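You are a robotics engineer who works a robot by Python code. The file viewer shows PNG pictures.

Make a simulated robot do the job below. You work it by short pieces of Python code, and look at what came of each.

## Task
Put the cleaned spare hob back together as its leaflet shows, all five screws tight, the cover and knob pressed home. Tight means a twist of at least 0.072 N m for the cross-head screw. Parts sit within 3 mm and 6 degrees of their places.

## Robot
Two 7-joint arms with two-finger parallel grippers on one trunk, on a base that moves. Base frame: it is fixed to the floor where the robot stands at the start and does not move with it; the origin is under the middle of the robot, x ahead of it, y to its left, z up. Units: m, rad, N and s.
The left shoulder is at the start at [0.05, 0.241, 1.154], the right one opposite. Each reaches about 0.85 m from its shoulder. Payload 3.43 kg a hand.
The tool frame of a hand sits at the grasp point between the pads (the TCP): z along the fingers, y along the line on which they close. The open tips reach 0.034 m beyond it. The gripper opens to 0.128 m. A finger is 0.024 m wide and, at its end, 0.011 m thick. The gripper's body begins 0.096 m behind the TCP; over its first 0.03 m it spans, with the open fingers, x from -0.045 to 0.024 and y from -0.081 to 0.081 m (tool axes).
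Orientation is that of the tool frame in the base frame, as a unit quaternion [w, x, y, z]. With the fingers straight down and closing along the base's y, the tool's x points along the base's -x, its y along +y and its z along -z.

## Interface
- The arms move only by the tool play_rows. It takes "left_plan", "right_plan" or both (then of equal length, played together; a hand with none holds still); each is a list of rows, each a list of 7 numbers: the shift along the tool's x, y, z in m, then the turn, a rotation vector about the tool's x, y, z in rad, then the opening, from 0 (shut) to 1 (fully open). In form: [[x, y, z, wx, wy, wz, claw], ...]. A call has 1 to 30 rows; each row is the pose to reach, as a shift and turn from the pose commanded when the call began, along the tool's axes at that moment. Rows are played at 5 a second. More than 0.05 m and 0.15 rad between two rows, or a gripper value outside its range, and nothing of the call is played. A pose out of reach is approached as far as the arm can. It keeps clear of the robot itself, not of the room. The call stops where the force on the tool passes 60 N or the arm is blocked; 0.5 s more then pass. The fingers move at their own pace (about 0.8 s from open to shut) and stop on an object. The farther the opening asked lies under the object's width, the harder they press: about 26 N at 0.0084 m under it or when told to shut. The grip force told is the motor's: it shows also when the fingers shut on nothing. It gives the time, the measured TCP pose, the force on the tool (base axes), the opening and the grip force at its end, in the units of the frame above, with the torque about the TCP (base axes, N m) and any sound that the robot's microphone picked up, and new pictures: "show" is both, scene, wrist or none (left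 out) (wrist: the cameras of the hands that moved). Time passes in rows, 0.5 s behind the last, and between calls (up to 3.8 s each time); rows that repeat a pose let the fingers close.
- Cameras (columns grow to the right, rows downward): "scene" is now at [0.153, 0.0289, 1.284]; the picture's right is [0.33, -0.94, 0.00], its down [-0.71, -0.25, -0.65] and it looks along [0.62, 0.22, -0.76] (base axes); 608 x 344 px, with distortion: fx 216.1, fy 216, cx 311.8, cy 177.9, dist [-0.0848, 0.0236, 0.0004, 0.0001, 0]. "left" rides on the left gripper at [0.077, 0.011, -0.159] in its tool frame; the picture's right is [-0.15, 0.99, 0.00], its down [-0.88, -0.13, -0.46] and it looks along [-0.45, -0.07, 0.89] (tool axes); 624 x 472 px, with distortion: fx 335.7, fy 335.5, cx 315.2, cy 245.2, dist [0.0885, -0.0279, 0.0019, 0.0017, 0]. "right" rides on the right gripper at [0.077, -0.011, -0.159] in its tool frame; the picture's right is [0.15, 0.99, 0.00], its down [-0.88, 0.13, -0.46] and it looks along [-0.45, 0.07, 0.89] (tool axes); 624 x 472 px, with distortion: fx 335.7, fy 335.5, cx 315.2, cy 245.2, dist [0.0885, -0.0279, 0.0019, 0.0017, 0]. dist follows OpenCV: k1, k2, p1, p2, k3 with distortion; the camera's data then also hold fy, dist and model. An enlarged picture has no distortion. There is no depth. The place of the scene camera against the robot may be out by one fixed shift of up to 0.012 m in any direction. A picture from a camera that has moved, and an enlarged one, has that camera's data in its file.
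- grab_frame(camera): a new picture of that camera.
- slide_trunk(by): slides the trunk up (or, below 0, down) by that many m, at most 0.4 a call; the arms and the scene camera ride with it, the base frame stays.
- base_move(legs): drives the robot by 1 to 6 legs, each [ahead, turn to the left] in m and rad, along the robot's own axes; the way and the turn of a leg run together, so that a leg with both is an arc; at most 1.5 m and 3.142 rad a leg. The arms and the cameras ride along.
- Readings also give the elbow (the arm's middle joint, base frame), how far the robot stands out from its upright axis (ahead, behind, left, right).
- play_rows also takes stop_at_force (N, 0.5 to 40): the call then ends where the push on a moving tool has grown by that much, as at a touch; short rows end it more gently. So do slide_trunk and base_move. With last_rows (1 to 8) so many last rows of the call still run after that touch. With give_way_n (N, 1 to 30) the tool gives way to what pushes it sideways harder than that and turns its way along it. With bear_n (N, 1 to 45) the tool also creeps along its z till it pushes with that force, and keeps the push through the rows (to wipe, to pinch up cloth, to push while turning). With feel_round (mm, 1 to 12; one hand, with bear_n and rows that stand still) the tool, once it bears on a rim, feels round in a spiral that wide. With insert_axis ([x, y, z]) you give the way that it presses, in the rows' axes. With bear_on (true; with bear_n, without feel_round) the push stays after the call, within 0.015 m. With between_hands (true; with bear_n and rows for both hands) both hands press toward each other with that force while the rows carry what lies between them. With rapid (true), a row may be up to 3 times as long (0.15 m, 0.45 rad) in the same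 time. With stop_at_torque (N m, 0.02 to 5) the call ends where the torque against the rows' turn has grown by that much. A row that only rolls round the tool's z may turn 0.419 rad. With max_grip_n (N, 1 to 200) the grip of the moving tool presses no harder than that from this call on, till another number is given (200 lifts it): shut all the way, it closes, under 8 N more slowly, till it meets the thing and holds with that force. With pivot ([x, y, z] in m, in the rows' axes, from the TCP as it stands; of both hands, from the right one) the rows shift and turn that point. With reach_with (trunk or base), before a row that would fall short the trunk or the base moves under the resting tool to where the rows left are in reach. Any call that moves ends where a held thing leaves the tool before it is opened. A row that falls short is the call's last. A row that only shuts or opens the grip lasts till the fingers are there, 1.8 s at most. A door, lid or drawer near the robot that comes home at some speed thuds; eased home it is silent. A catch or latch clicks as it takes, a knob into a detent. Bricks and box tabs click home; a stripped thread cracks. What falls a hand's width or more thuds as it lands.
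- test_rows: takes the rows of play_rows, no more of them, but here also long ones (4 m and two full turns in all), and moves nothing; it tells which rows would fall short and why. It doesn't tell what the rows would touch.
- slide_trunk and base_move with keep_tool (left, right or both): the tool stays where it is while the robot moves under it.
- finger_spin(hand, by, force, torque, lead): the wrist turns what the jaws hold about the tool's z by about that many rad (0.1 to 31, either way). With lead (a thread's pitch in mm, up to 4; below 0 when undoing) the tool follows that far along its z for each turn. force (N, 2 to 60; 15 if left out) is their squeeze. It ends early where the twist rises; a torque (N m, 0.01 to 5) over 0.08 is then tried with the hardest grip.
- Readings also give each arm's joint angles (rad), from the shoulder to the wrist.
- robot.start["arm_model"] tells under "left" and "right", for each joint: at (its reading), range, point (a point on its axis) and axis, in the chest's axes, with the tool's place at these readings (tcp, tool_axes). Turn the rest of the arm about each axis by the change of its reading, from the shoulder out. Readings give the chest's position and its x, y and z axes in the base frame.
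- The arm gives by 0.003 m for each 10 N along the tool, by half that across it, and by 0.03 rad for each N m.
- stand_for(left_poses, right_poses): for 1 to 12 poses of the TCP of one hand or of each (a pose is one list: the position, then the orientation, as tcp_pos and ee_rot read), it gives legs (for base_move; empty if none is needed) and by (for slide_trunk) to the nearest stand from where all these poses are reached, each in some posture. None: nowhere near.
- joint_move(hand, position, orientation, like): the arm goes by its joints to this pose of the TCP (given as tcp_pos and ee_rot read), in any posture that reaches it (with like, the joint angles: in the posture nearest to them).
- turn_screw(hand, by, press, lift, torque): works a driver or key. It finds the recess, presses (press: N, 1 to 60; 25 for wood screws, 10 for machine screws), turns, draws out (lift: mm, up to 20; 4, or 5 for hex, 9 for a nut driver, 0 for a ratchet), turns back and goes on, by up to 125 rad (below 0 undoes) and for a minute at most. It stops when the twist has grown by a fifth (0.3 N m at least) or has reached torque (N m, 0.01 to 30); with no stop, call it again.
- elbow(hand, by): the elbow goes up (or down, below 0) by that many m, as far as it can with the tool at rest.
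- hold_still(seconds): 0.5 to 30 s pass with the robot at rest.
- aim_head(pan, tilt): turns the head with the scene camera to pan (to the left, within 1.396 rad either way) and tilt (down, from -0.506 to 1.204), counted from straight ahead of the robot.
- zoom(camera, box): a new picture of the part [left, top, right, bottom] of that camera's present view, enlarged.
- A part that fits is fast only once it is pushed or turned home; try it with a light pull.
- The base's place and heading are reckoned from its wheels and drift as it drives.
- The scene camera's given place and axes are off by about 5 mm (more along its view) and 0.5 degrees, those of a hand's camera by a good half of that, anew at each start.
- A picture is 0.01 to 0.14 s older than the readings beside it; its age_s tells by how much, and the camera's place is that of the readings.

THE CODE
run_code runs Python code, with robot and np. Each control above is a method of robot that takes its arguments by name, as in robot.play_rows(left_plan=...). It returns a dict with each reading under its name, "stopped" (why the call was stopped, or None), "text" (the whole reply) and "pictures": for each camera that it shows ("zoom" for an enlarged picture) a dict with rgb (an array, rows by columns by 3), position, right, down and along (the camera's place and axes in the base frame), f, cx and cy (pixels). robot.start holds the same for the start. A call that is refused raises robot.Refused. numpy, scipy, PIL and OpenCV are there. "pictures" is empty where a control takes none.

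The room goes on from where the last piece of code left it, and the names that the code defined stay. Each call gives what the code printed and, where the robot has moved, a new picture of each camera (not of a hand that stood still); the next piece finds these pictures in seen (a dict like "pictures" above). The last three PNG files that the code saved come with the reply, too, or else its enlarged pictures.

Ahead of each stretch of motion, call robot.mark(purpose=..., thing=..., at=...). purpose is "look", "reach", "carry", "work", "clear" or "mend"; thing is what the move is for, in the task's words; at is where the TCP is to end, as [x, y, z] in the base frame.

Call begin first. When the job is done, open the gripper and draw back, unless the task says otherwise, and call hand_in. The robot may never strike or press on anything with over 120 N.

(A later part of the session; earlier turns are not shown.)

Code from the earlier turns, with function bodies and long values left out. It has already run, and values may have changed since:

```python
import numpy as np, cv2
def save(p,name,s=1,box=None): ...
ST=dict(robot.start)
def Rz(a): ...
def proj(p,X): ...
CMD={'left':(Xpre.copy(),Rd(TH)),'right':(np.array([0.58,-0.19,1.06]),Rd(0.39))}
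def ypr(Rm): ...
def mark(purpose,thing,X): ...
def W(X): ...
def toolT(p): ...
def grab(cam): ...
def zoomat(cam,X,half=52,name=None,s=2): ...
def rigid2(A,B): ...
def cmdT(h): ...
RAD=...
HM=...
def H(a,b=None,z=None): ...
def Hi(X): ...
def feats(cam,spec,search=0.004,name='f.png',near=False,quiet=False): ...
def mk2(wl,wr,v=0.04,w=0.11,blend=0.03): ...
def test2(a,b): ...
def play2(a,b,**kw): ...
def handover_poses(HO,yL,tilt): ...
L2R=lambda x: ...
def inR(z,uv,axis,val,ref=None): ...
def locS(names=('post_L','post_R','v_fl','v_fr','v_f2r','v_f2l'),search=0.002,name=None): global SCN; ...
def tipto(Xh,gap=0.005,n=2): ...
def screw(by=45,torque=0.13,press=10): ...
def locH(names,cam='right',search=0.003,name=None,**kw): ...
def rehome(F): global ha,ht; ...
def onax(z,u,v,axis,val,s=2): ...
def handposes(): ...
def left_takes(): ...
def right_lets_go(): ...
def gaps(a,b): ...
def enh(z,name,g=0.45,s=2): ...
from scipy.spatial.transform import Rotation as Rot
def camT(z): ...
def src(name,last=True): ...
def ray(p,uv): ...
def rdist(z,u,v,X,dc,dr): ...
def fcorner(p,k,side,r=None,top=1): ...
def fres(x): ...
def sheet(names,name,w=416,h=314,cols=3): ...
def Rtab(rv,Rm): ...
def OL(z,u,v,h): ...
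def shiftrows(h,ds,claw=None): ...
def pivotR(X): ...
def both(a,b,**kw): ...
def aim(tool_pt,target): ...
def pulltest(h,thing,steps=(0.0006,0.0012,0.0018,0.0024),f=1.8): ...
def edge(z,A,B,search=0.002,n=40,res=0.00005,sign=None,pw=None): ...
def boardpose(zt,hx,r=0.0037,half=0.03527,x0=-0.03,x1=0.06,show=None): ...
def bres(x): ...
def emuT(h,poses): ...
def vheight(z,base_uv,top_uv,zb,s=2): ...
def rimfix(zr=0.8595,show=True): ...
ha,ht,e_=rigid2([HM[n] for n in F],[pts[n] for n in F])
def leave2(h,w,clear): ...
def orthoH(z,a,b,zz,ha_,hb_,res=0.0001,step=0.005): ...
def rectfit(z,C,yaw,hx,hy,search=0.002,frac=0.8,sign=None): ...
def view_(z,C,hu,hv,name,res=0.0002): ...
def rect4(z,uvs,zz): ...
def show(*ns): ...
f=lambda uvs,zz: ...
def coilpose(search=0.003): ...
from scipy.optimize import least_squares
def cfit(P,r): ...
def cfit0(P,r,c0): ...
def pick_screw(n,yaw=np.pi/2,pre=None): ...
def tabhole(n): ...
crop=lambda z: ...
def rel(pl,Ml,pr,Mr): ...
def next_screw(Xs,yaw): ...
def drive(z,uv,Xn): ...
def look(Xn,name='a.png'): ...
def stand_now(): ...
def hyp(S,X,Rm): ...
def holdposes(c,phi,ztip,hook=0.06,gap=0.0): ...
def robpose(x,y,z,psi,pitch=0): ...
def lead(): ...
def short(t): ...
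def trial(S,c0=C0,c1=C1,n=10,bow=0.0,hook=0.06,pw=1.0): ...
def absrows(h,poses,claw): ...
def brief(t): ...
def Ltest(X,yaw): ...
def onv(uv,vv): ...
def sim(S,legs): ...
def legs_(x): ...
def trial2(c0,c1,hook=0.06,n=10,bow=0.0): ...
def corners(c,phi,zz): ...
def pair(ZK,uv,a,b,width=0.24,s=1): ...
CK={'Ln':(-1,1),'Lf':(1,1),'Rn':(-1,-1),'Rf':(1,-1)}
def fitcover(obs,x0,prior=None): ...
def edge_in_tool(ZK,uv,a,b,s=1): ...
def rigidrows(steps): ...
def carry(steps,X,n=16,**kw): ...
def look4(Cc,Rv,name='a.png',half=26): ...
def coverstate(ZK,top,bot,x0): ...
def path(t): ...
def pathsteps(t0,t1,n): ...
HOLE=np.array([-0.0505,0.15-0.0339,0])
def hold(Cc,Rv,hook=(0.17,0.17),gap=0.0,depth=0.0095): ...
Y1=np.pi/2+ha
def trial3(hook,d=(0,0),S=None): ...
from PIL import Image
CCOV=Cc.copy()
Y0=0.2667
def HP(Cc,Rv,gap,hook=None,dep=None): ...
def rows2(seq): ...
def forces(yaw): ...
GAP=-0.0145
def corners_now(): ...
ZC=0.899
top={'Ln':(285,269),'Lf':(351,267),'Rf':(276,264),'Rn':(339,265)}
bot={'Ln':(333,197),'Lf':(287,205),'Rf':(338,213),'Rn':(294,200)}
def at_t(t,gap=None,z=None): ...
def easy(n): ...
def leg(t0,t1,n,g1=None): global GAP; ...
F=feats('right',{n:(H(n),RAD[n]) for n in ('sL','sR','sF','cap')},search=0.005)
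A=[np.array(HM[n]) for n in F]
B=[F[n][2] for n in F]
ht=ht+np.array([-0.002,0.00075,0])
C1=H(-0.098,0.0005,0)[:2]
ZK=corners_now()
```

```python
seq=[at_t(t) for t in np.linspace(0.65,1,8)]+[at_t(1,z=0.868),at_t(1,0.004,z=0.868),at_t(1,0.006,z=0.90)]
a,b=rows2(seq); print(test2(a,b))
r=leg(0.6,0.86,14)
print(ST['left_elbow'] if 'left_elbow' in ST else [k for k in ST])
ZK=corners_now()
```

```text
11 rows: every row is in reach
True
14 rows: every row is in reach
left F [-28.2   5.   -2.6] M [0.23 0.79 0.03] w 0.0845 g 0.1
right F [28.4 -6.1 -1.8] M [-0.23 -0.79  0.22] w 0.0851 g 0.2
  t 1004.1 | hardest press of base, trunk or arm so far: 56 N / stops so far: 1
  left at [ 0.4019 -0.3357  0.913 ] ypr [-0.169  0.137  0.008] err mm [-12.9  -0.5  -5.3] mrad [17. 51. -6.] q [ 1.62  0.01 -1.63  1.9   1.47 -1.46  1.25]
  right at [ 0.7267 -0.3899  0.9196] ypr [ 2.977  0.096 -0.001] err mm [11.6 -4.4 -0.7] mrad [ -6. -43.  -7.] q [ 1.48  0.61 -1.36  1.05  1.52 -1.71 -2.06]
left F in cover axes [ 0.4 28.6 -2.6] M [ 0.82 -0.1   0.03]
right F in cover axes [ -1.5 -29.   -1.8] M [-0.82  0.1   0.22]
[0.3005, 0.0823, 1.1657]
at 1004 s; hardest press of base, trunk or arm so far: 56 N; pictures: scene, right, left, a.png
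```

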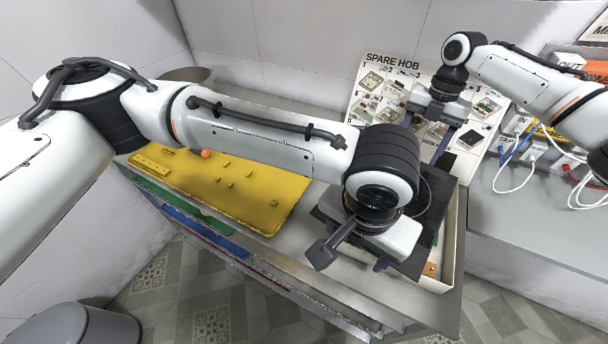

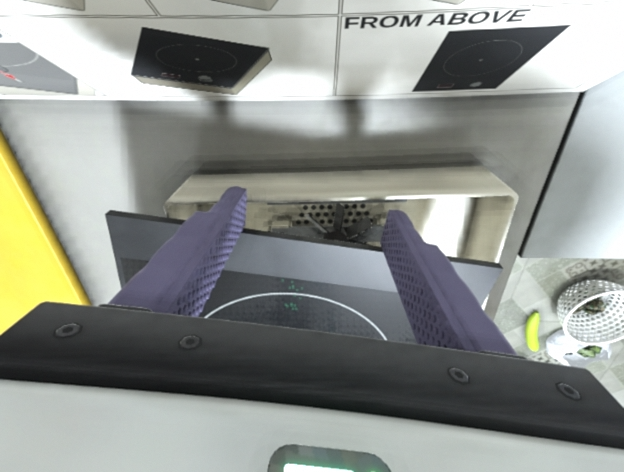

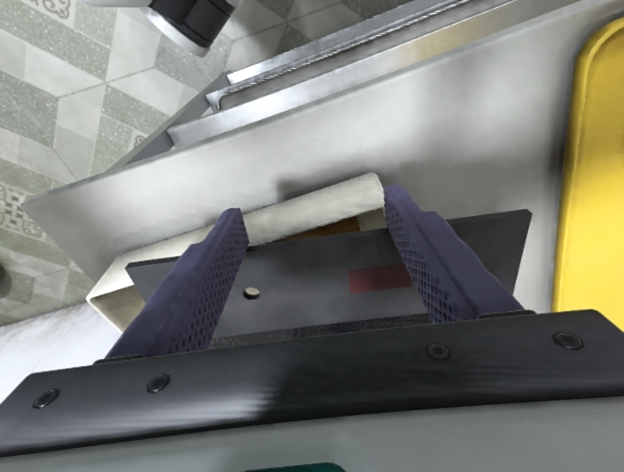

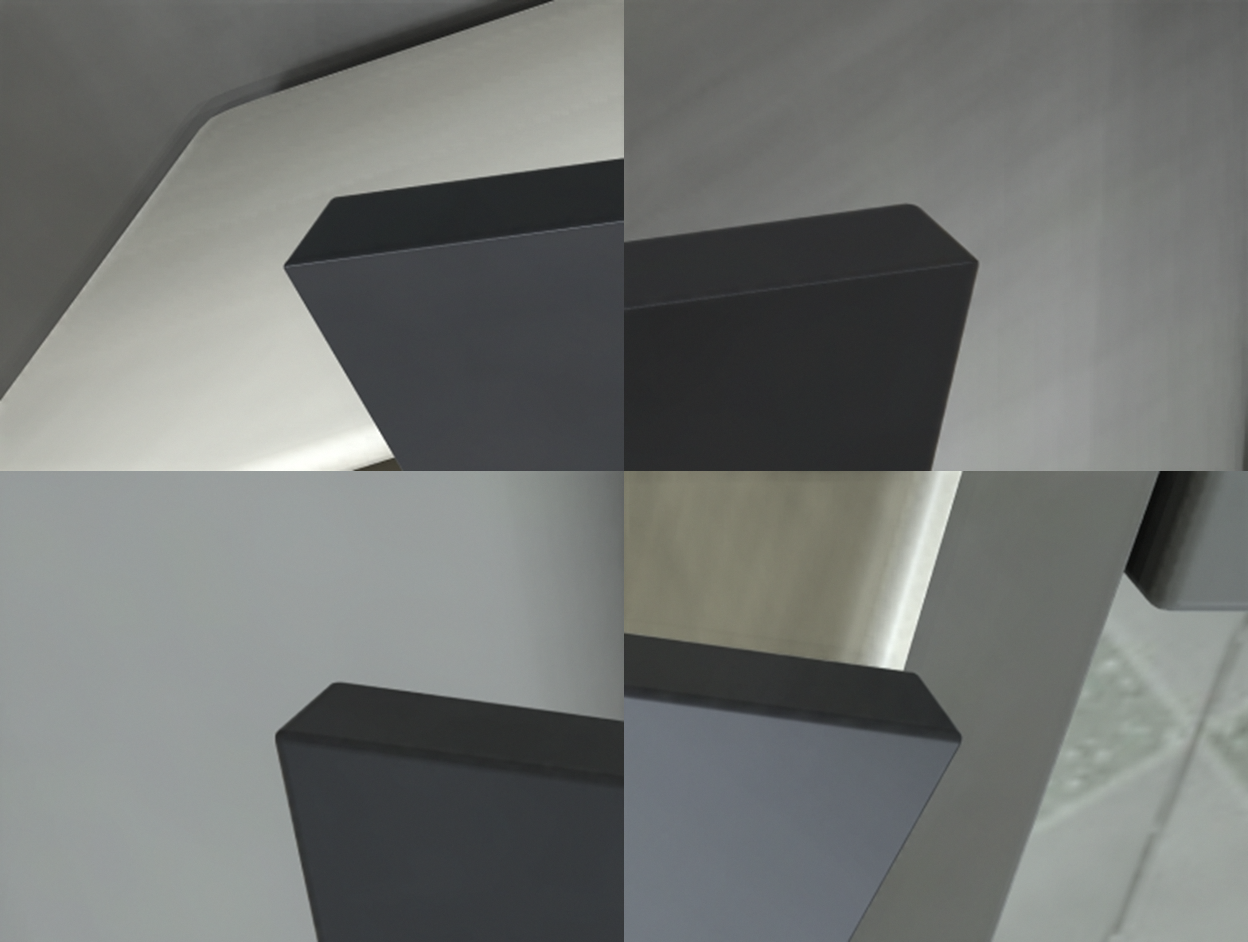

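```python
def blendto(target,n,quiet=False,**kw):
    "both hands from their commanded poses to the target poses, evenly"
    seq=[]
    for s in (easy(n) if n>=4 else np.arange(1,n+1)/n):
        seq.append({h:(cmdT(h)+(target[h][0]-cmdT(h))*s,CMD[h][1]@Rot.from_rotvec(Rot.from_matrix(CMD[h][1].T@target[h][1]).as_rotvec()*s).as_matrix()) for h in CMD})
    a,b=rows2(seq); assert test2(a,b); return play2(a,b,**kw)
seq=[]
for s in easy(9):
    P=at_t(0.86+0.14*s,GAP+0.001*s); P['left']=(P['left'][0]+[0,0,0.002*s],P['left'][1]); P['right']=(P['right'][0]+[0,0,-0.003*s],P['right'][1]); seq.append(P)
a,b=rows2(seq); assert test2(a,b)
mark('carry','cover',W(seq[-1]['right'][0]))
r=play2(a,b); GAP+=0.001; forces(Y1)
ZK=corners_now()
```

```text
9 rows: every row is in reach
left F [-27.6   0.2  -3.2] M [0.08 0.78 0.17] w 0.0845 g 0.1
right F [26.9 -0.7 -2.5] M [-0.06 -0.76  0.23] w 0.0851 g 0.1
  t 1006.3 | hardest press of base, trunk or arm so far: 56 N / stops so far: 1
  left at [ 0.4071 -0.4111  0.9161] ypr [0.018 0.147 0.007] err mm [-12.7  -2.6  -4.1] mrad [ 6. 43. -5.] q [ 1.62 -0.25 -1.61  1.71  1.46 -1.52  1.5 ]
  right at [ 0.7358 -0.4037  0.9169] ypr [-3.119  0.095 -0.   ] err mm [ 9.8 -1.3 -0.4] mrad [  2. -45.  -6.] q [ 1.48  0.61 -1.37  1.01  1.5  -1.72 -2.29]
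left F in cover axes [ 0.9 27.6 -3.2] M [ 0.78 -0.1   0.17]
right F in cover axes [ -1.3 -26.9  -2.5] M [-0.76  0.08  0.23]
at 1006 s; hardest press of base, trunk or arm so far: 56 N; pictures: scene, right, left, a.png
```

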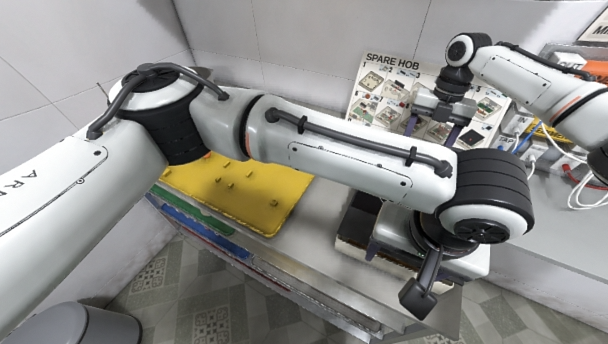

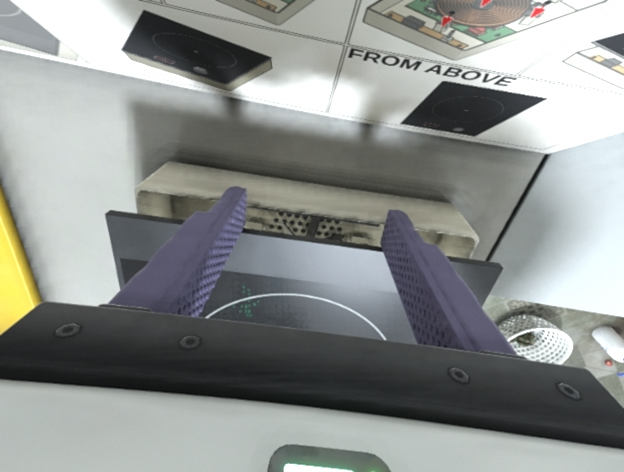

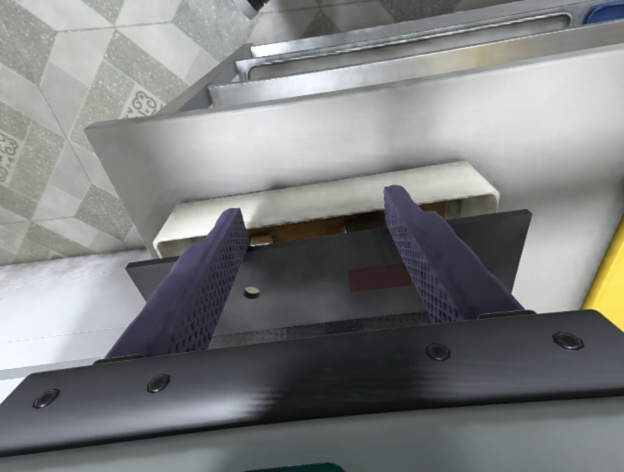

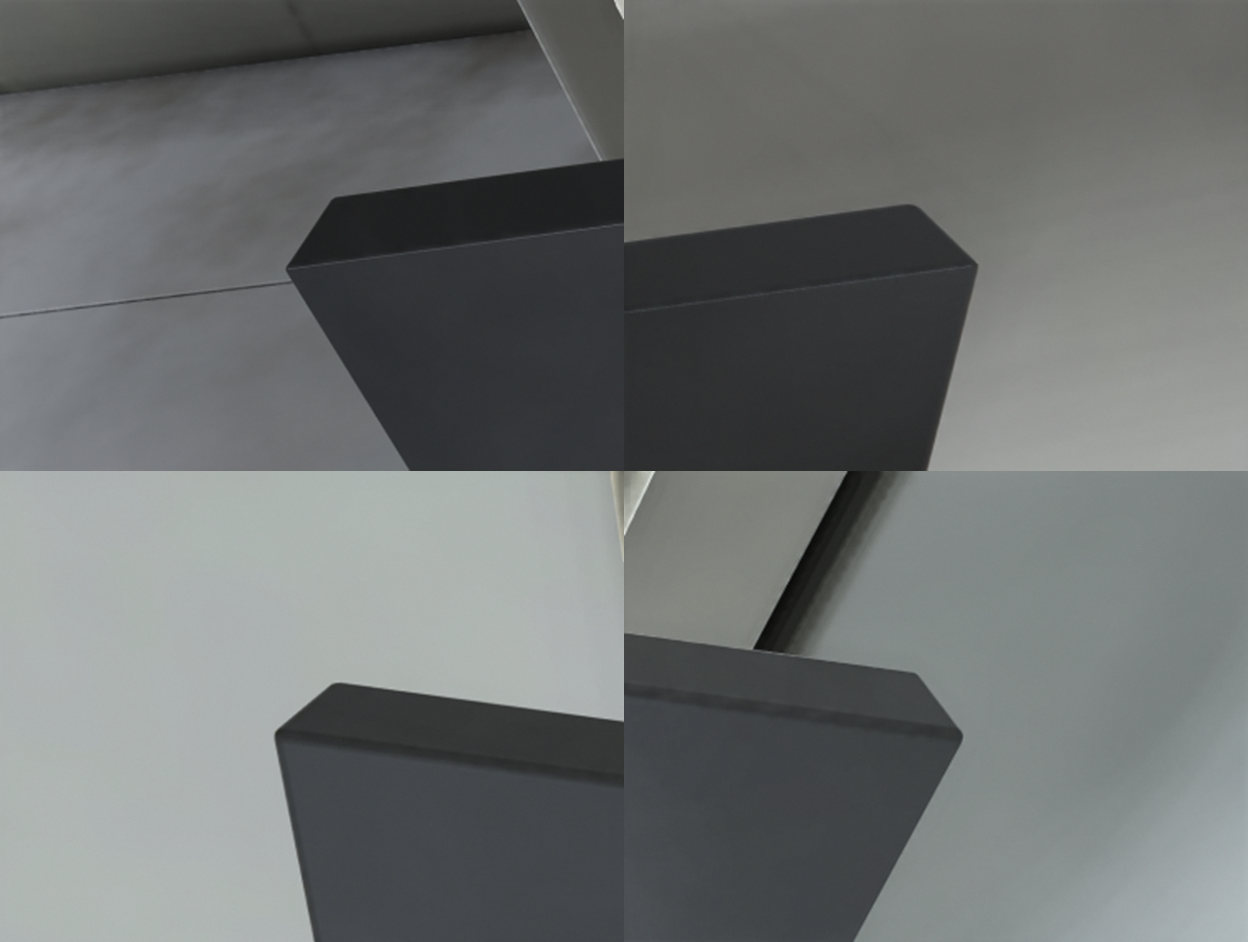

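```python
top={'Ln':(286,269),'Lf':(354,265),'Rf':(275,264),'Rn':(339,265)}
bot={'Ln':(334,198),'Lf':(290,204),'Rf':(338,211),'Rn':(294,201)}
Cc,Rv=coverstate(ZK,top,bot,[*C1,0.895,Y1])
print('goal',C1,Y1)
ZH={k:zoomat('left' if k[0]=='L' else 'right',np.r_[C1,0.861]+Rz(Y1)@[CK[k][0]*0.115,CK[k][1]*0.15,0],half=26) for k in CK}
ims=[]
for k in ('Ln','Lf','Rf','Rn'):
    im=ZH[k]['rgb'].copy()
    for zz in (0.861,):
        pts=[np.r_[C1,zz]+Rz(Y1)@[CK[k][0]*x,CK[k][1]*y,0] for x,y in ((0.09,0.15),(0.12,0.15),(0.12,0.12))]
        cv2.polylines(im,[(proj(ZH[k],pts)*16).astype(np.int32)],False,(255,0,0),1,cv2.LINE_AA,4)
    pts=[np.r_[C1,zz]+Rz(Y1)@[CK[k][0]*0.12,CK[k][1]*0.15,0] for zz in (0.861,0.83)]
    cv2.polylines(im,[(proj(ZH[k],pts)*16).astype(np.int32)],False,(255,0,0),1,cv2.LINE_AA,4)
    ims.append(im)
save(np.vstack([np.hstack(ims[:2]),np.hstack(ims[2:])]),'a.png')
```

```text
Ln top [[-12.94, -118.68, 22.7], [-12.79, 121.32, 22.7]] bottom [[-12.07, -118.65, 28.48], [-11.99, 121.35, 28.48]]
Rn top [[-12.45, 119.04, 23.74], [-12.69, -120.96, 23.74]] bottom [[-11.85, 119.12, 29.39], [-12.11, -120.88, 29.39]]
  cover [ 0.5724 -0.4072  0.8964] tilt/turn mrad [ 9.5  3.9 -5.7] res [1.32 0.81 0.99 1.17 1.33 0.85 0.83 1.22]
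goal [ 0.5734 -0.4046] 1.5945676147447176
at 1006 s; hardest press of base, trunk or arm so far: 56 N; pictures: a.png
```

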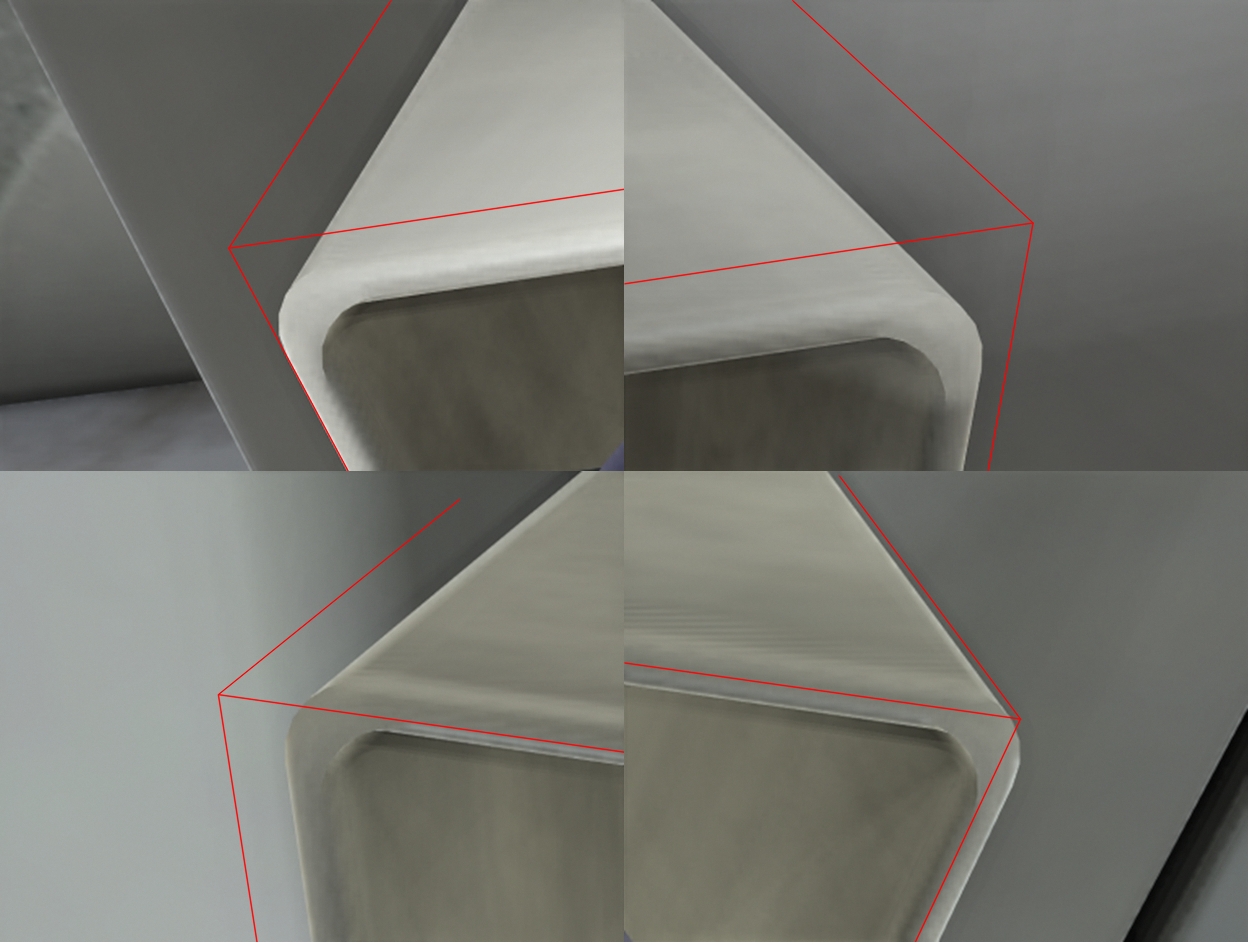

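```python
def on_z(z,uv,h):
    o,d=ray(z,uv); return o+d*(h-o[2])/d[2]
def rel(ZK,top,ZH,longs,shorts,wall=0.003):
    out={}
    for a_,b_,s in (('Ln','Lf',1),('Rn','Rf',-1)):
        g=lambda z,uv,h:Rz(-Y1)@(on_z(z,uv,h)-np.r_[C1,0])
        hc=least_squares(lambda t:(np.linalg.norm(g(ZK[a_],top[a_],t[0])-g(ZK[b_],top[b_],t[0]))-0.24)*1000,[0.89]).x[0]
        A,B=g(ZK[a_],top[a_],hc),g(ZK[b_],top[b_],hc)
        def xat(k,h):
            p,q=g(ZH[k],longs[k][0],h),g(ZH[k],longs[k][1],h); return p[0]+(q[0]-p[0])*(s*0.14-p[1])/(q[1]-p[1])
        hh=least_squares(lambda t:(xat(b_,t[0])-xat(a_,t[0])-0.24)*1000,[0.86]).x[0]
        S=np.array([g(ZH[k],uv,hh) for k in (a_,b_) for uv in shorts[k]]); k_,y0=np.polyfit(S[:,0],S[:,1],1)
        xc=(xat(a_,hh)+xat(b_,hh))/2
        out[a_[0]]=np.array([(A[0]+B[0])/2-xc,(A[1]+B[1])/2-(y0+s*wall),hc-hh-0.006,(B[1]-A[1])/0.24-k_])
        print(a_[0],'cover end %s z %.4f | rim x %.2f y %.2f z %.4f | cover minus rim (x,y,air mm, yaw mrad)'%(((A+B)/2*1000)[:2].round(2),hc,xc*1000,(y0+s*wall)*1000,hh),(out[a_[0]]*1000).round(2))
    return out
longs={'Ln':[(283,343),(347,470)],'Lf':[(357,360),(339,470)],'Rf':[(287,288),(313,468)],'Rn':[(394,300),(313,468)]}
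shorts={'Ln':[(375,300),(623,264)],'Lf':[(0,373),(256,338)],'Rf':[(385,258),(623,292)],'Rn':[(0,213),(306,256)]}
o=rel(ZK,top,ZH,longs,shorts)
print('wall',[(Rz(-Y1)@(on_z(ZH[k],p,0.861)-on_z(ZH[k],q,0.861))*1000).round(2) for k,p,q in (('Lf',(321,400),(351,400)),('Rf',(326,320),(292,320)),('Rn',(352,325),(382,325)),('Ln',(326,372),(297,372)))])
```

```text
L cover end [ -0.88 149.47] z 0.8957 | rim x -0.73 y 146.80 z 0.8596 | cover minus rim (x,y,air mm, yaw mrad) [-0.15  2.67 30.09 -6.71]
R cover end [  -2.78 -147.46] z 0.8945 | rim x -2.36 y -151.06 z 0.8592 | cover minus rim (x,y,air mm, yaw mrad) [-0.41  3.6  29.27  4.13]
wall [array([-1.68,  0.29,  0.  ]), array([-1.91, -0.3 ,  0.  ]), array([1.75, 0.28, 0.  ]), array([ 1.68, -0.3 ,  0.  ])]
at 1006 s; hardest press of base, trunk or arm so far: 56 N; pictures: none, as the robot has not moved
```

```python
def rigid_target(d,rv,c):
    Q=Rot.from_rotvec(rv).as_matrix()
    return {h:(np.array(c)+Q@(cmdT(h)-c)+d,Rtab(rv,CMD[h][1])) for h in CMD}
CN=Cc.copy()
d=Rz(Y1)@[0.0003,-0.0031,-0.0105]
tg=rigid_target(d,[-0.008,0,0],CN); CN=CN+d
mark('carry','cover',W(tg['right'][0]))
r=blendto(tg,5); forces(Y1)
def both_ends():
    Z=corners_now(); A=np.array(Image.open('a.png'))
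    ZH={k:zoomat('left' if k[0]=='L' else 'right',np.r_[C1,0.861]+Rz(Y1)@[CK[k][0]*0.115,CK[k][1]*0.147,0],half=26) for k in CK}
    save(np.vstack([np.hstack([ZH['Ln']['rgb'],ZH['Lf']['rgb']]),np.hstack([ZH['Rf']['rgb'],ZH['Rn']['rgb']])]),'b.png',1)
    return Z,ZH
ZK,ZH=both_ends()
zh=zoomat('left',CN+Rz(Y1)@HOLE,half=26); save(enh(zh['rgb']) if False else zh,'c.png',1)
```

```text
5 rows: every row is in reach
left F [-28.2   1.5  -2.7] M [0.08 0.75 0.28] w 0.0845 g 0.0
right F [27.4 -0.4 -2.3] M [-0.07 -0.81  0.11] w 0.0851 g 0.1
  t 1007.7 | hardest press of base, trunk or arm so far: 56 N / stops so far: 1
  left at [ 0.4097 -0.4104  0.9051] ypr [ 0.019  0.145 -0.   ] err mm [-13.2  -2.5  -4.7] mrad [ 7. 45. -5.] q [ 1.61 -0.24 -1.64  1.7   1.46 -1.48  1.5 ]
  right at [ 0.7389 -0.4023  0.9064] ypr [-3.118  0.1    0.007] err mm [ 9.8 -0.4 -0.4] mrad [  2. -40.  -4.] q [ 1.46  0.59 -1.38  0.97  1.49 -1.7  -2.31]
left F in cover axes [ 2.2 28.2 -2.7] M [ 0.75 -0.1   0.28]
right F in cover axes [ -1.  -27.4  -2.3] M [-0.81  0.09  0.11]
at 1008 s; hardest press of base, trunk or arm so far: 56 N; pictures: scene, right, left, a.png, b.png, c.png
```

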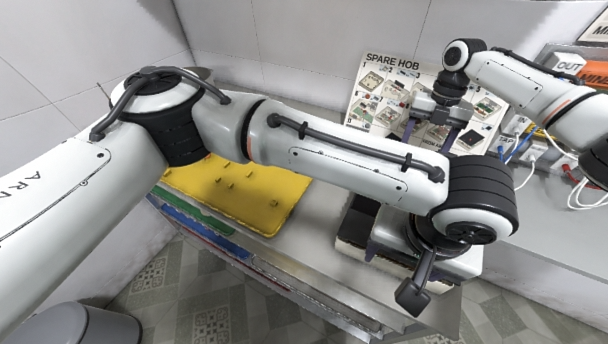

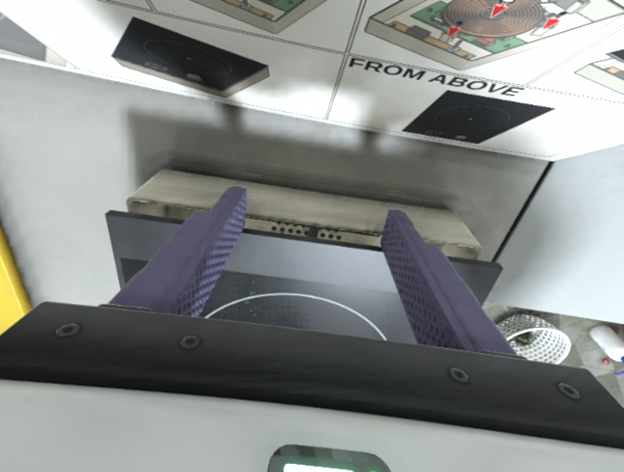

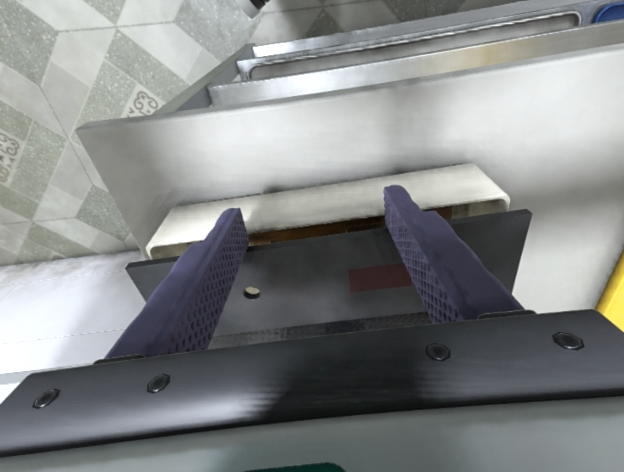

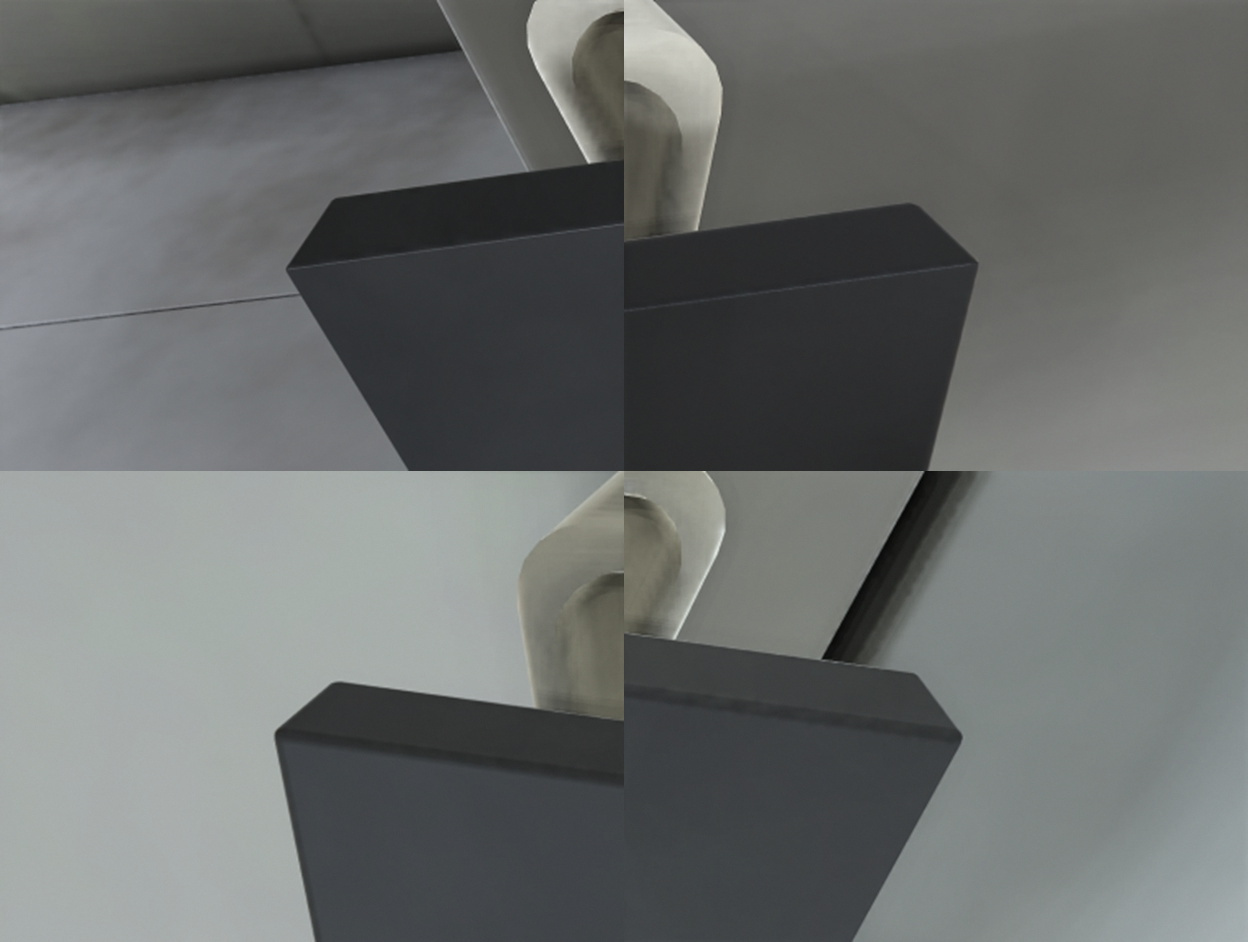

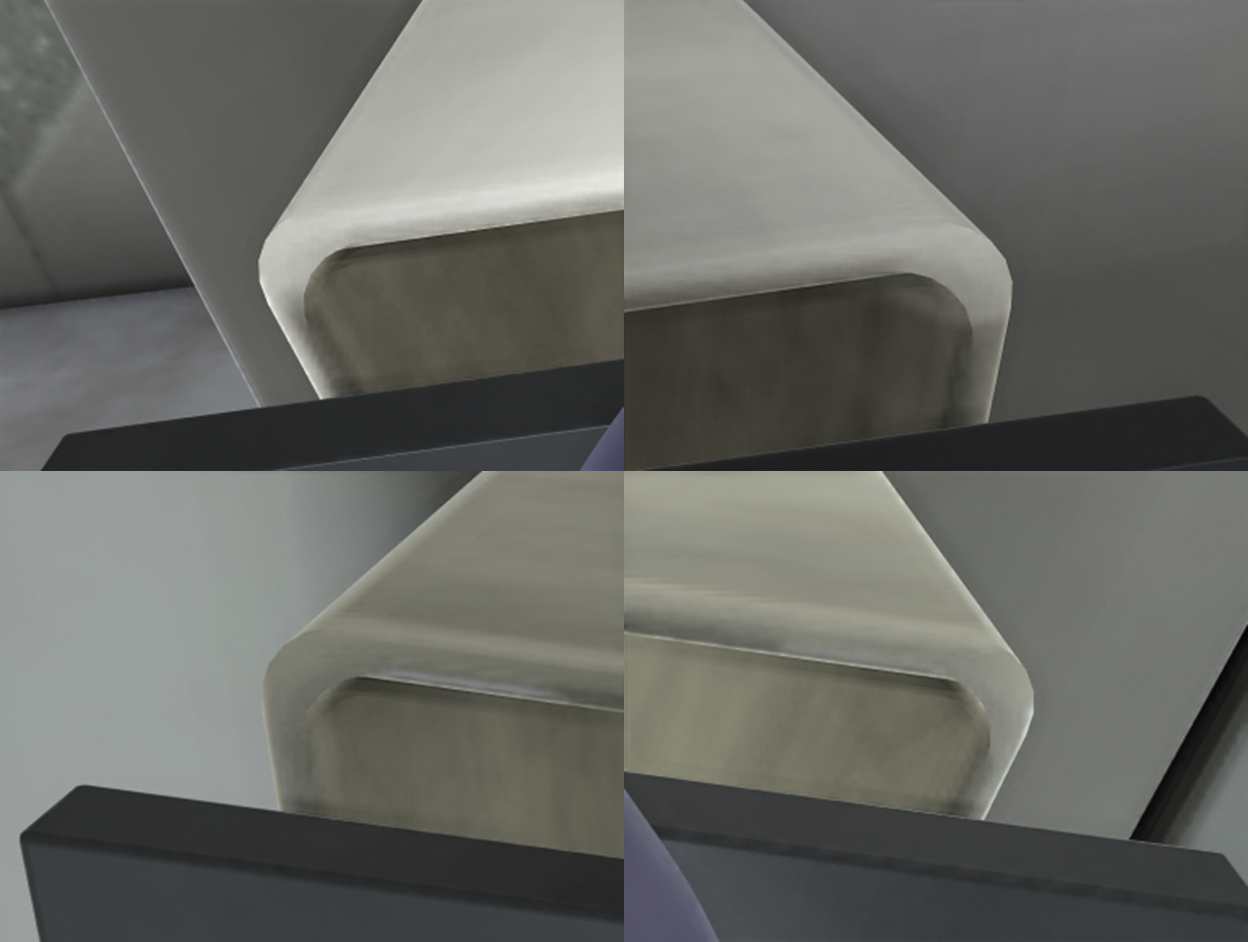

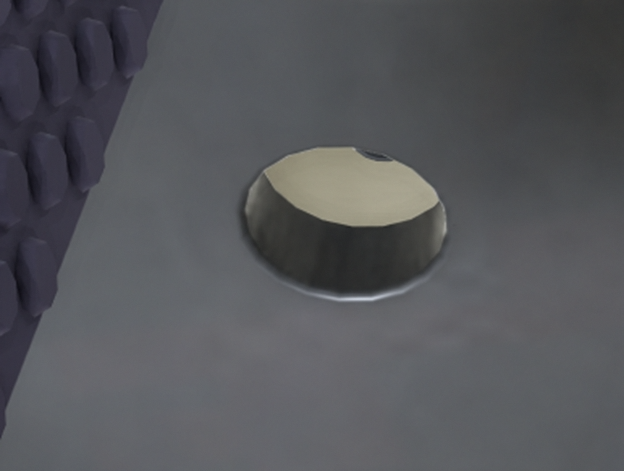

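```python
top={'Ln':(286,269),'Lf':(354,263),'Rf':(275,263),'Rn':(339,265)}
longs={'Ln':[(264,286),(323,398)],'Lf':[(387,298),(365,421)],'Rf':[(265,240),(281,338)],'Rn':[(407,250),(361,347)]}
shorts={'Ln':[(358,246),(623,209)],'Lf':[(0,311),(280,273)],'Rf':[(365,204),(623,240)],'Rn':[(0,161),(322,207)]}
o=rel(ZK,top,ZH,longs,shorts,wall=0.0025)
zc=0.859+0.006+o['L'][2]
print('hole top centre',on_z(zh,(346,223),0.8846),' shaft bit',on_z(zh,(376,161),0.8846-0.006-(o['L'][2]-0.016)))
```

```text
L cover end [ -0.86 147.68] z 0.8851 | rim x 0.10 y 147.31 z 0.8599 | cover minus rim (x,y,air mm, yaw mrad) [-0.96  0.37 19.24 -0.45]
R cover end [  -2.59 -150.71] z 0.8844 | rim x -1.78 y -150.85 z 0.8595 | cover minus rim (x,y,air mm, yaw mrad) [-0.81  0.14 18.86  0.01]
hole top centre [ 0.4611 -0.4584  0.8846]  shaft bit [ 0.465  -0.4589  0.8754]
at 1008 s; hardest press of base, trunk or arm so far: 56 N; pictures: none, as the robot has not moved
```

```python
ex=Rz(Y1)@[1,0,0]
ACT={h:toolT(grab(h)) for h in CMD}; CP={'left':ACT['left'][0]+ACT['left'][1]@[-0.012,0,0.0285],'right':ACT['right'][0]+ACT['right'][1]@[-0.012,0,0.0294]}
for h in CMD: print(h,ypr(ACT[h][1]),CP[h])
ANG={'left':0.145+0.035,'right':-(0.10+0.035)}
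d=Rz(Y1)@[0.0009,-0.00025,-0.011]
seq=[]
for s in easy(12):
    sz=min(1,s/0.6); sx=min(1,s/0.15); sr=max(0,(s-0.3)/0.7); P={}
    for h in CMD:
        rv=ex*ANG[h]*sr; Q=Rot.from_rotvec(rv).as_matrix(); pa=ACT[h][0]
        P[h]=(cmdT(h)+(Q@(pa-CP[h])+CP[h]-pa)+d*[sx,sx,sz],Rtab(rv,CMD[h][1]))
    seq.append(P)
a,b=rows2(seq); assert test2(a,b)
mark('carry','cover',W(seq[-1]['right'][0]))
r=play2(a,b); forces(Y1); CN=CN+d
def corners_now2():
    Z={}
    for k in CK:
        h='left' if k[0]=='L' else 'right'; Z[k]=zoomat(h,CN+Rz(Y1)@[CK[k][0]*0.116,CK[k][1]*0.15,-0.008],half=26)
    save(np.vstack([np.hstack([Z['Ln']['rgb'],Z['Lf']['rgb']]),np.hstack([Z['Rf']['rgb'],Z['Rn']['rgb']])]),'a.png',1); return Z
ZK=corners_now2()
zh=zoomat('left',CN+Rz(Y1)@HOLE,half=26); save(zh,'c.png',1)
```

```text
left [ 0.0181  0.1439 -0.0013] [ 0.4258 -0.4102  0.8793]
right [-3.1165  0.1     0.0085] [ 0.724  -0.4039  0.8786]
12 rows: every row is in reach
left F [-28.1   0.7  -3. ] M [0.16 0.61 0.37] w 0.0845 g 0.1
right F [27.5 -0.2 -3. ] M [-0.13 -0.71  0.11] w 0.0851 g 0.1
  t 1010.5 | hardest press of base, trunk or arm so far: 56 N / stops so far: 1
  left at [ 0.414  -0.4104  0.8963] ypr [ 0.021 -0.027 -0.   ] err mm [-14.1  -3.6  -4.8] mrad [ 7. 37. -5.] q [ 1.56 -0.27 -1.62  1.52  1.58 -1.53  1.33]
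  right at [ 0.737  -0.4016  0.8967] ypr [-3.118 -0.029  0.005] err mm [11.6 -0.6 -0.8] mrad [  4. -34.  -4.] q [ 1.43  0.68 -1.38  1.19  1.4  -1.61 -2.18]
left F in cover axes [ 1.3 28.1 -3. ] M [ 0.6  -0.17  0.37]
right F in cover axes [ -0.8 -27.5  -3. ] M [-0.71  0.15  0.11]
at 1010 s; hardest press of base, trunk or arm so far: 56 N; pictures: scene, right, left, a.png, c.png
```

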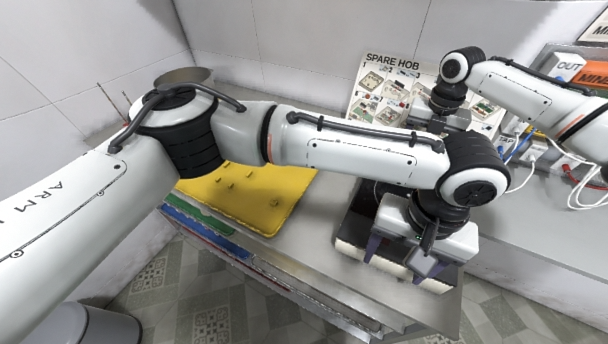

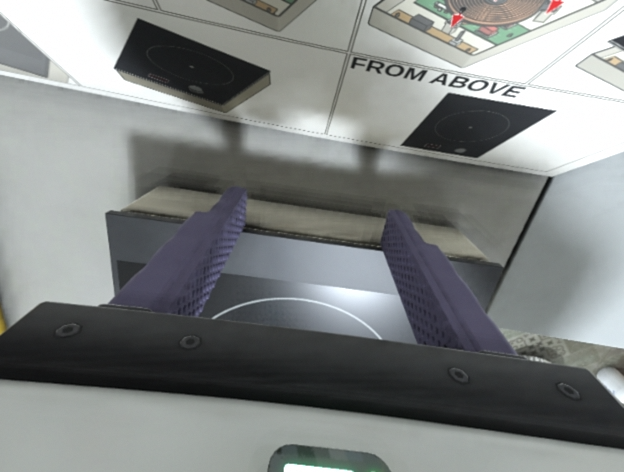

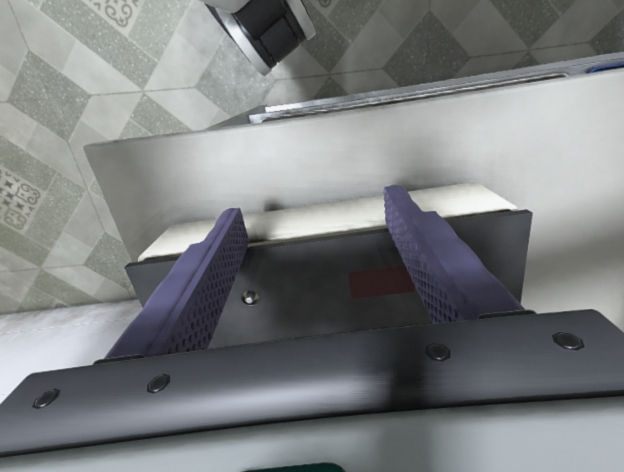

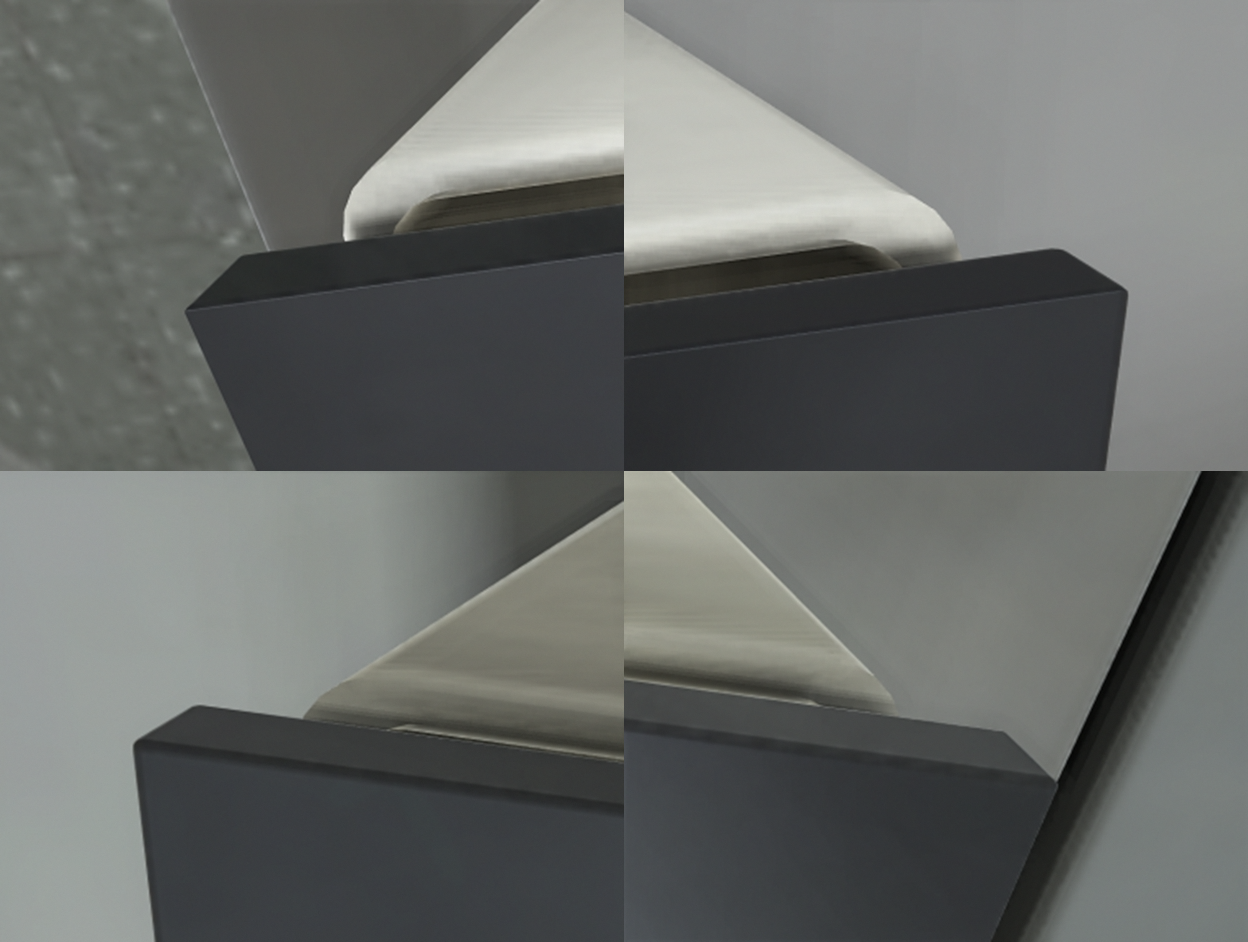

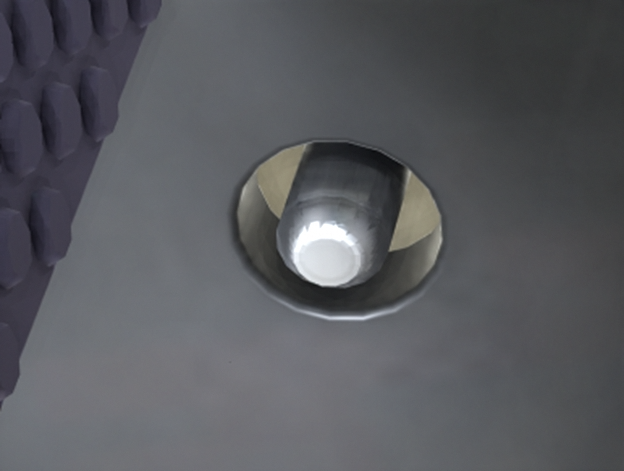

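```python
def rel2(Zc,top,Zh,sil,shorts,r,wall=0.0025):
    out={}
    for a_,b_,s in (('Ln','Lf',1),('Rn','Rf',-1)):
        g=lambda z,uv,h:Rz(-Y1)@(on_z(z,uv,h)-np.r_[C1,0])
        hc=least_squares(lambda t:(np.linalg.norm(g(Zc[a_],top[a_],t[0])-g(Zc[b_],top[b_],t[0]))-0.24)*1000,[0.88]).x[0]
        A,B=g(Zc[a_],top[a_],hc),g(Zc[b_],top[b_],hc)
        def f(x):
            res=[]
            for k in (a_,b_):
                c=np.array([x[0]+CK[k][0]*(0.12-r),x[1]-s*r])
                p,q=g(Zh[k],sil[k][1],0.9)[:2],g(Zh[k],sil[k][1],0.8)[:2]; e=(q-p)/np.linalg.norm(q-p); n=np.array([-e[1],e[0]]); n*=np.sign(n[0]*CK[k][0])
                res.append(((p-c)@n-r)*1000)
                for uv in shorts[k]: res.append((g(Zh[k],uv,x[2])[1]+s*wall-x[1])*500)
            return res
        x=least_squares(f,[0,s*0.15,0.86],x_scale=0.001).x
        out[a_[0]]=np.array([(A[0]+B[0])/2-x[0],(A[1]+B[1])/2-x[1],hc-x[2]-0.006,(B[1]-A[1])/0.24])
        print(a_[0],'cover end %s z %.4f | rim %s | cover minus rim (x,y,air, yaw)'%(((A+B)/2*1000)[:2].round(2),hc,(x*1000).round(2)),(out[a_[0]]*1000).round(2))
    return out
top2={'Ln':(185,311),'Lf':(504,292),'Rf':(134,272),'Rn':(434,312)}
sil2={'Ln':[(540,0),(360,180)],'Lf':[(0,13),(276,190)],'Rf':[(623,30),(345,208)],'Rn':[(48,0),(250,204)]}
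sh2={'Ln':[(445,197),(623,174)],'Lf':[(0,275),(222,242)],'Rf':[(410,256),(623,287)],'Rn':[(0,207),(190,231)]}
sil1={'Ln':[(421,0),(285,217)],'Lf':[(122,0),(345,218)],'Rf':[(482,0),(310,157)],'Rn':[(258,0),(385,177)]}
for r_ in (0.003,0.004,0.005,0.006):
    print('r',r_)
    # earlier pictures: the rim alone (the cover's corners there were in other pictures)
    for a_,b_,s in (('Ln','Lf',1),('Rn','Rf',-1)):
        g=lambda z,uv,h:Rz(-Y1)@(on_z(z,uv,h)-np.r_[C1,0]); res=[]
        x={'L':(0.0001,0.14731),'R':(-0.00178,-0.15085)}[a_[0]]
        for k in (a_,b_):
            c=np.array([x[0]+CK[k][0]*(0.12-r_),x[1]-s*r_]); p,q=g(ZH[k],sil1[k][1],0.9)[:2],g(ZH[k],sil1[k][1],0.8)[:2]; e=(q-p)/np.linalg.norm(q-p); n=np.array([-e[1],e[0]]); n*=np.sign(n[0]*CK[k][0]); res.append(round(((p-c)@n-r_)*1000,2))
        print('  calib',a_[0],res)
    o=rel2(ZK,top2,ZK,sil2,sh2,r_)
```

```text
r 0.003
  calib L [np.float64(-0.63), np.float64(-1.1)]
  calib R [np.float64(-1.2), np.float64(-0.9)]
L cover end [ -0.37 147.24] z 0.8743 | rim [ -1.09 146.84 857.79] | cover minus rim (x,y,air, yaw) [ 0.72  0.4  10.5  -3.66]
R cover end [  -0.62 -152.15] z 0.8739 | rim [  -0.46 -150.19  857.67] | cover minus rim (x,y,air, yaw) [-0.16 -1.96 10.22 -1.59]
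r 0.004
  calib L [np.float64(-0.22), np.float64(-0.68)]
  calib R [np.float64(-0.79), np.float64(-0.48)]
L cover end [ -0.37 147.24] z 0.8743 | rim [ -1.04 147.33 858.9 ] | cover minus rim (x,y,air, yaw) [ 0.67 -0.09  9.39 -3.66]
R cover end [  -0.62 -152.15] z 0.8739 | rim [  -0.43 -150.68  858.79] | cover minus rim (x,y,air, yaw) [-0.2  -1.46  9.1  -1.59]
r 0.005
  calib L [np.float64(0.19), np.float64(-0.27)]
  calib R [np.float64(-0.38), np.float64(-0.07)]
L cover end [ -0.37 147.24] z 0.8743 | rim [ -1.   147.81 860.  ] | cover minus rim (x,y,air, yaw) [ 0.63 -0.57  8.29 -3.66]
R cover end [  -0.62 -152.15] z 0.8739 | rim [  -0.39 -151.18  859.9 ] | cover minus rim (x,y,air, yaw) [-0.24 -0.97  7.98 -1.59]
r 0.006
  calib L [np.float64(0.6), np.float64(0.14)]
  calib R [np.float64(0.03), np.float64(0.35)]
L cover end [ -0.37 147.24] z 0.8743 | rim [ -0.96 148.3  861.11] | cover minus rim (x,y,air, yaw) [ 0.59 -1.06  7.18 -3.66]
R cover end [  -0.62 -152.15] z 0.8739 | rim [  -0.35 -151.67  861.02] | cover minus rim (x,y,air, yaw) [-0.28 -0.48  6.86 -1.59]
at 1010 s; hardest press of base, trunk or arm so far: 56 N; pictures: none, as the robot has not moved
```

```python
d=Rz(Y1)@[-0.0002,0.0008,0]
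seq=[]
for sx,dz in ((0.6,0.0003),(1,0.001),(1,0.002),(1,0.0033),(1,0.0046),(1,0.0058),(1,0.007),(1,0.008)):
    seq.append(rigid_target(d*sx+[0,0,-dz],[0,0,0.0027*sx],CN))
a,b=rows2(seq); assert test2(a,b)
mark('carry','cover',W(seq[-1]['right'][0]))
r=play2(a,b); forces(Y1); CN=CN+d+[0,0,-0.008]
ZK=corners_now2()
zh=zoomat('left',CN+Rz(Y1)@HOLE,half=26); save(zh,'c.png',1)
```

```text
8 rows: every row is in reach
left F [-28.4  -0.5  -2.1] M [0.17 0.69 0.24] w 0.0845 g 0.1
right F [26.3 -1.5  4.9] M [ 0.06 -0.52  0.15] w 0.0851 g 0.3
  t 1012.3 | hardest press of base, trunk or arm so far: 56 N / stops so far: 1
  left at [ 0.4135 -0.4106  0.8896] ypr [ 0.025 -0.029  0.005] err mm [-13.9  -3.2  -3.6] mrad [12. 39. -3.] q [ 1.54 -0.28 -1.63  1.51  1.58 -1.53  1.34]
  right at [ 0.7366 -0.4016  0.8955] ypr [-3.114 -0.031  0.   ] err mm [12.  -0.7  6. ] mrad [  9. -36.  -2.] q [ 1.42  0.68 -1.38  1.2   1.4  -1.6  -2.19]
left F in cover axes [ 0.2 28.5 -2.1] M [ 0.68 -0.19  0.24]
right F in cover axes [ -2.1 -26.2   4.9] M [-0.52 -0.05  0.15]
at 1012 s; hardest press of base, trunk or arm so far: 56 N; pictures: scene, left, a.png, c.png
```

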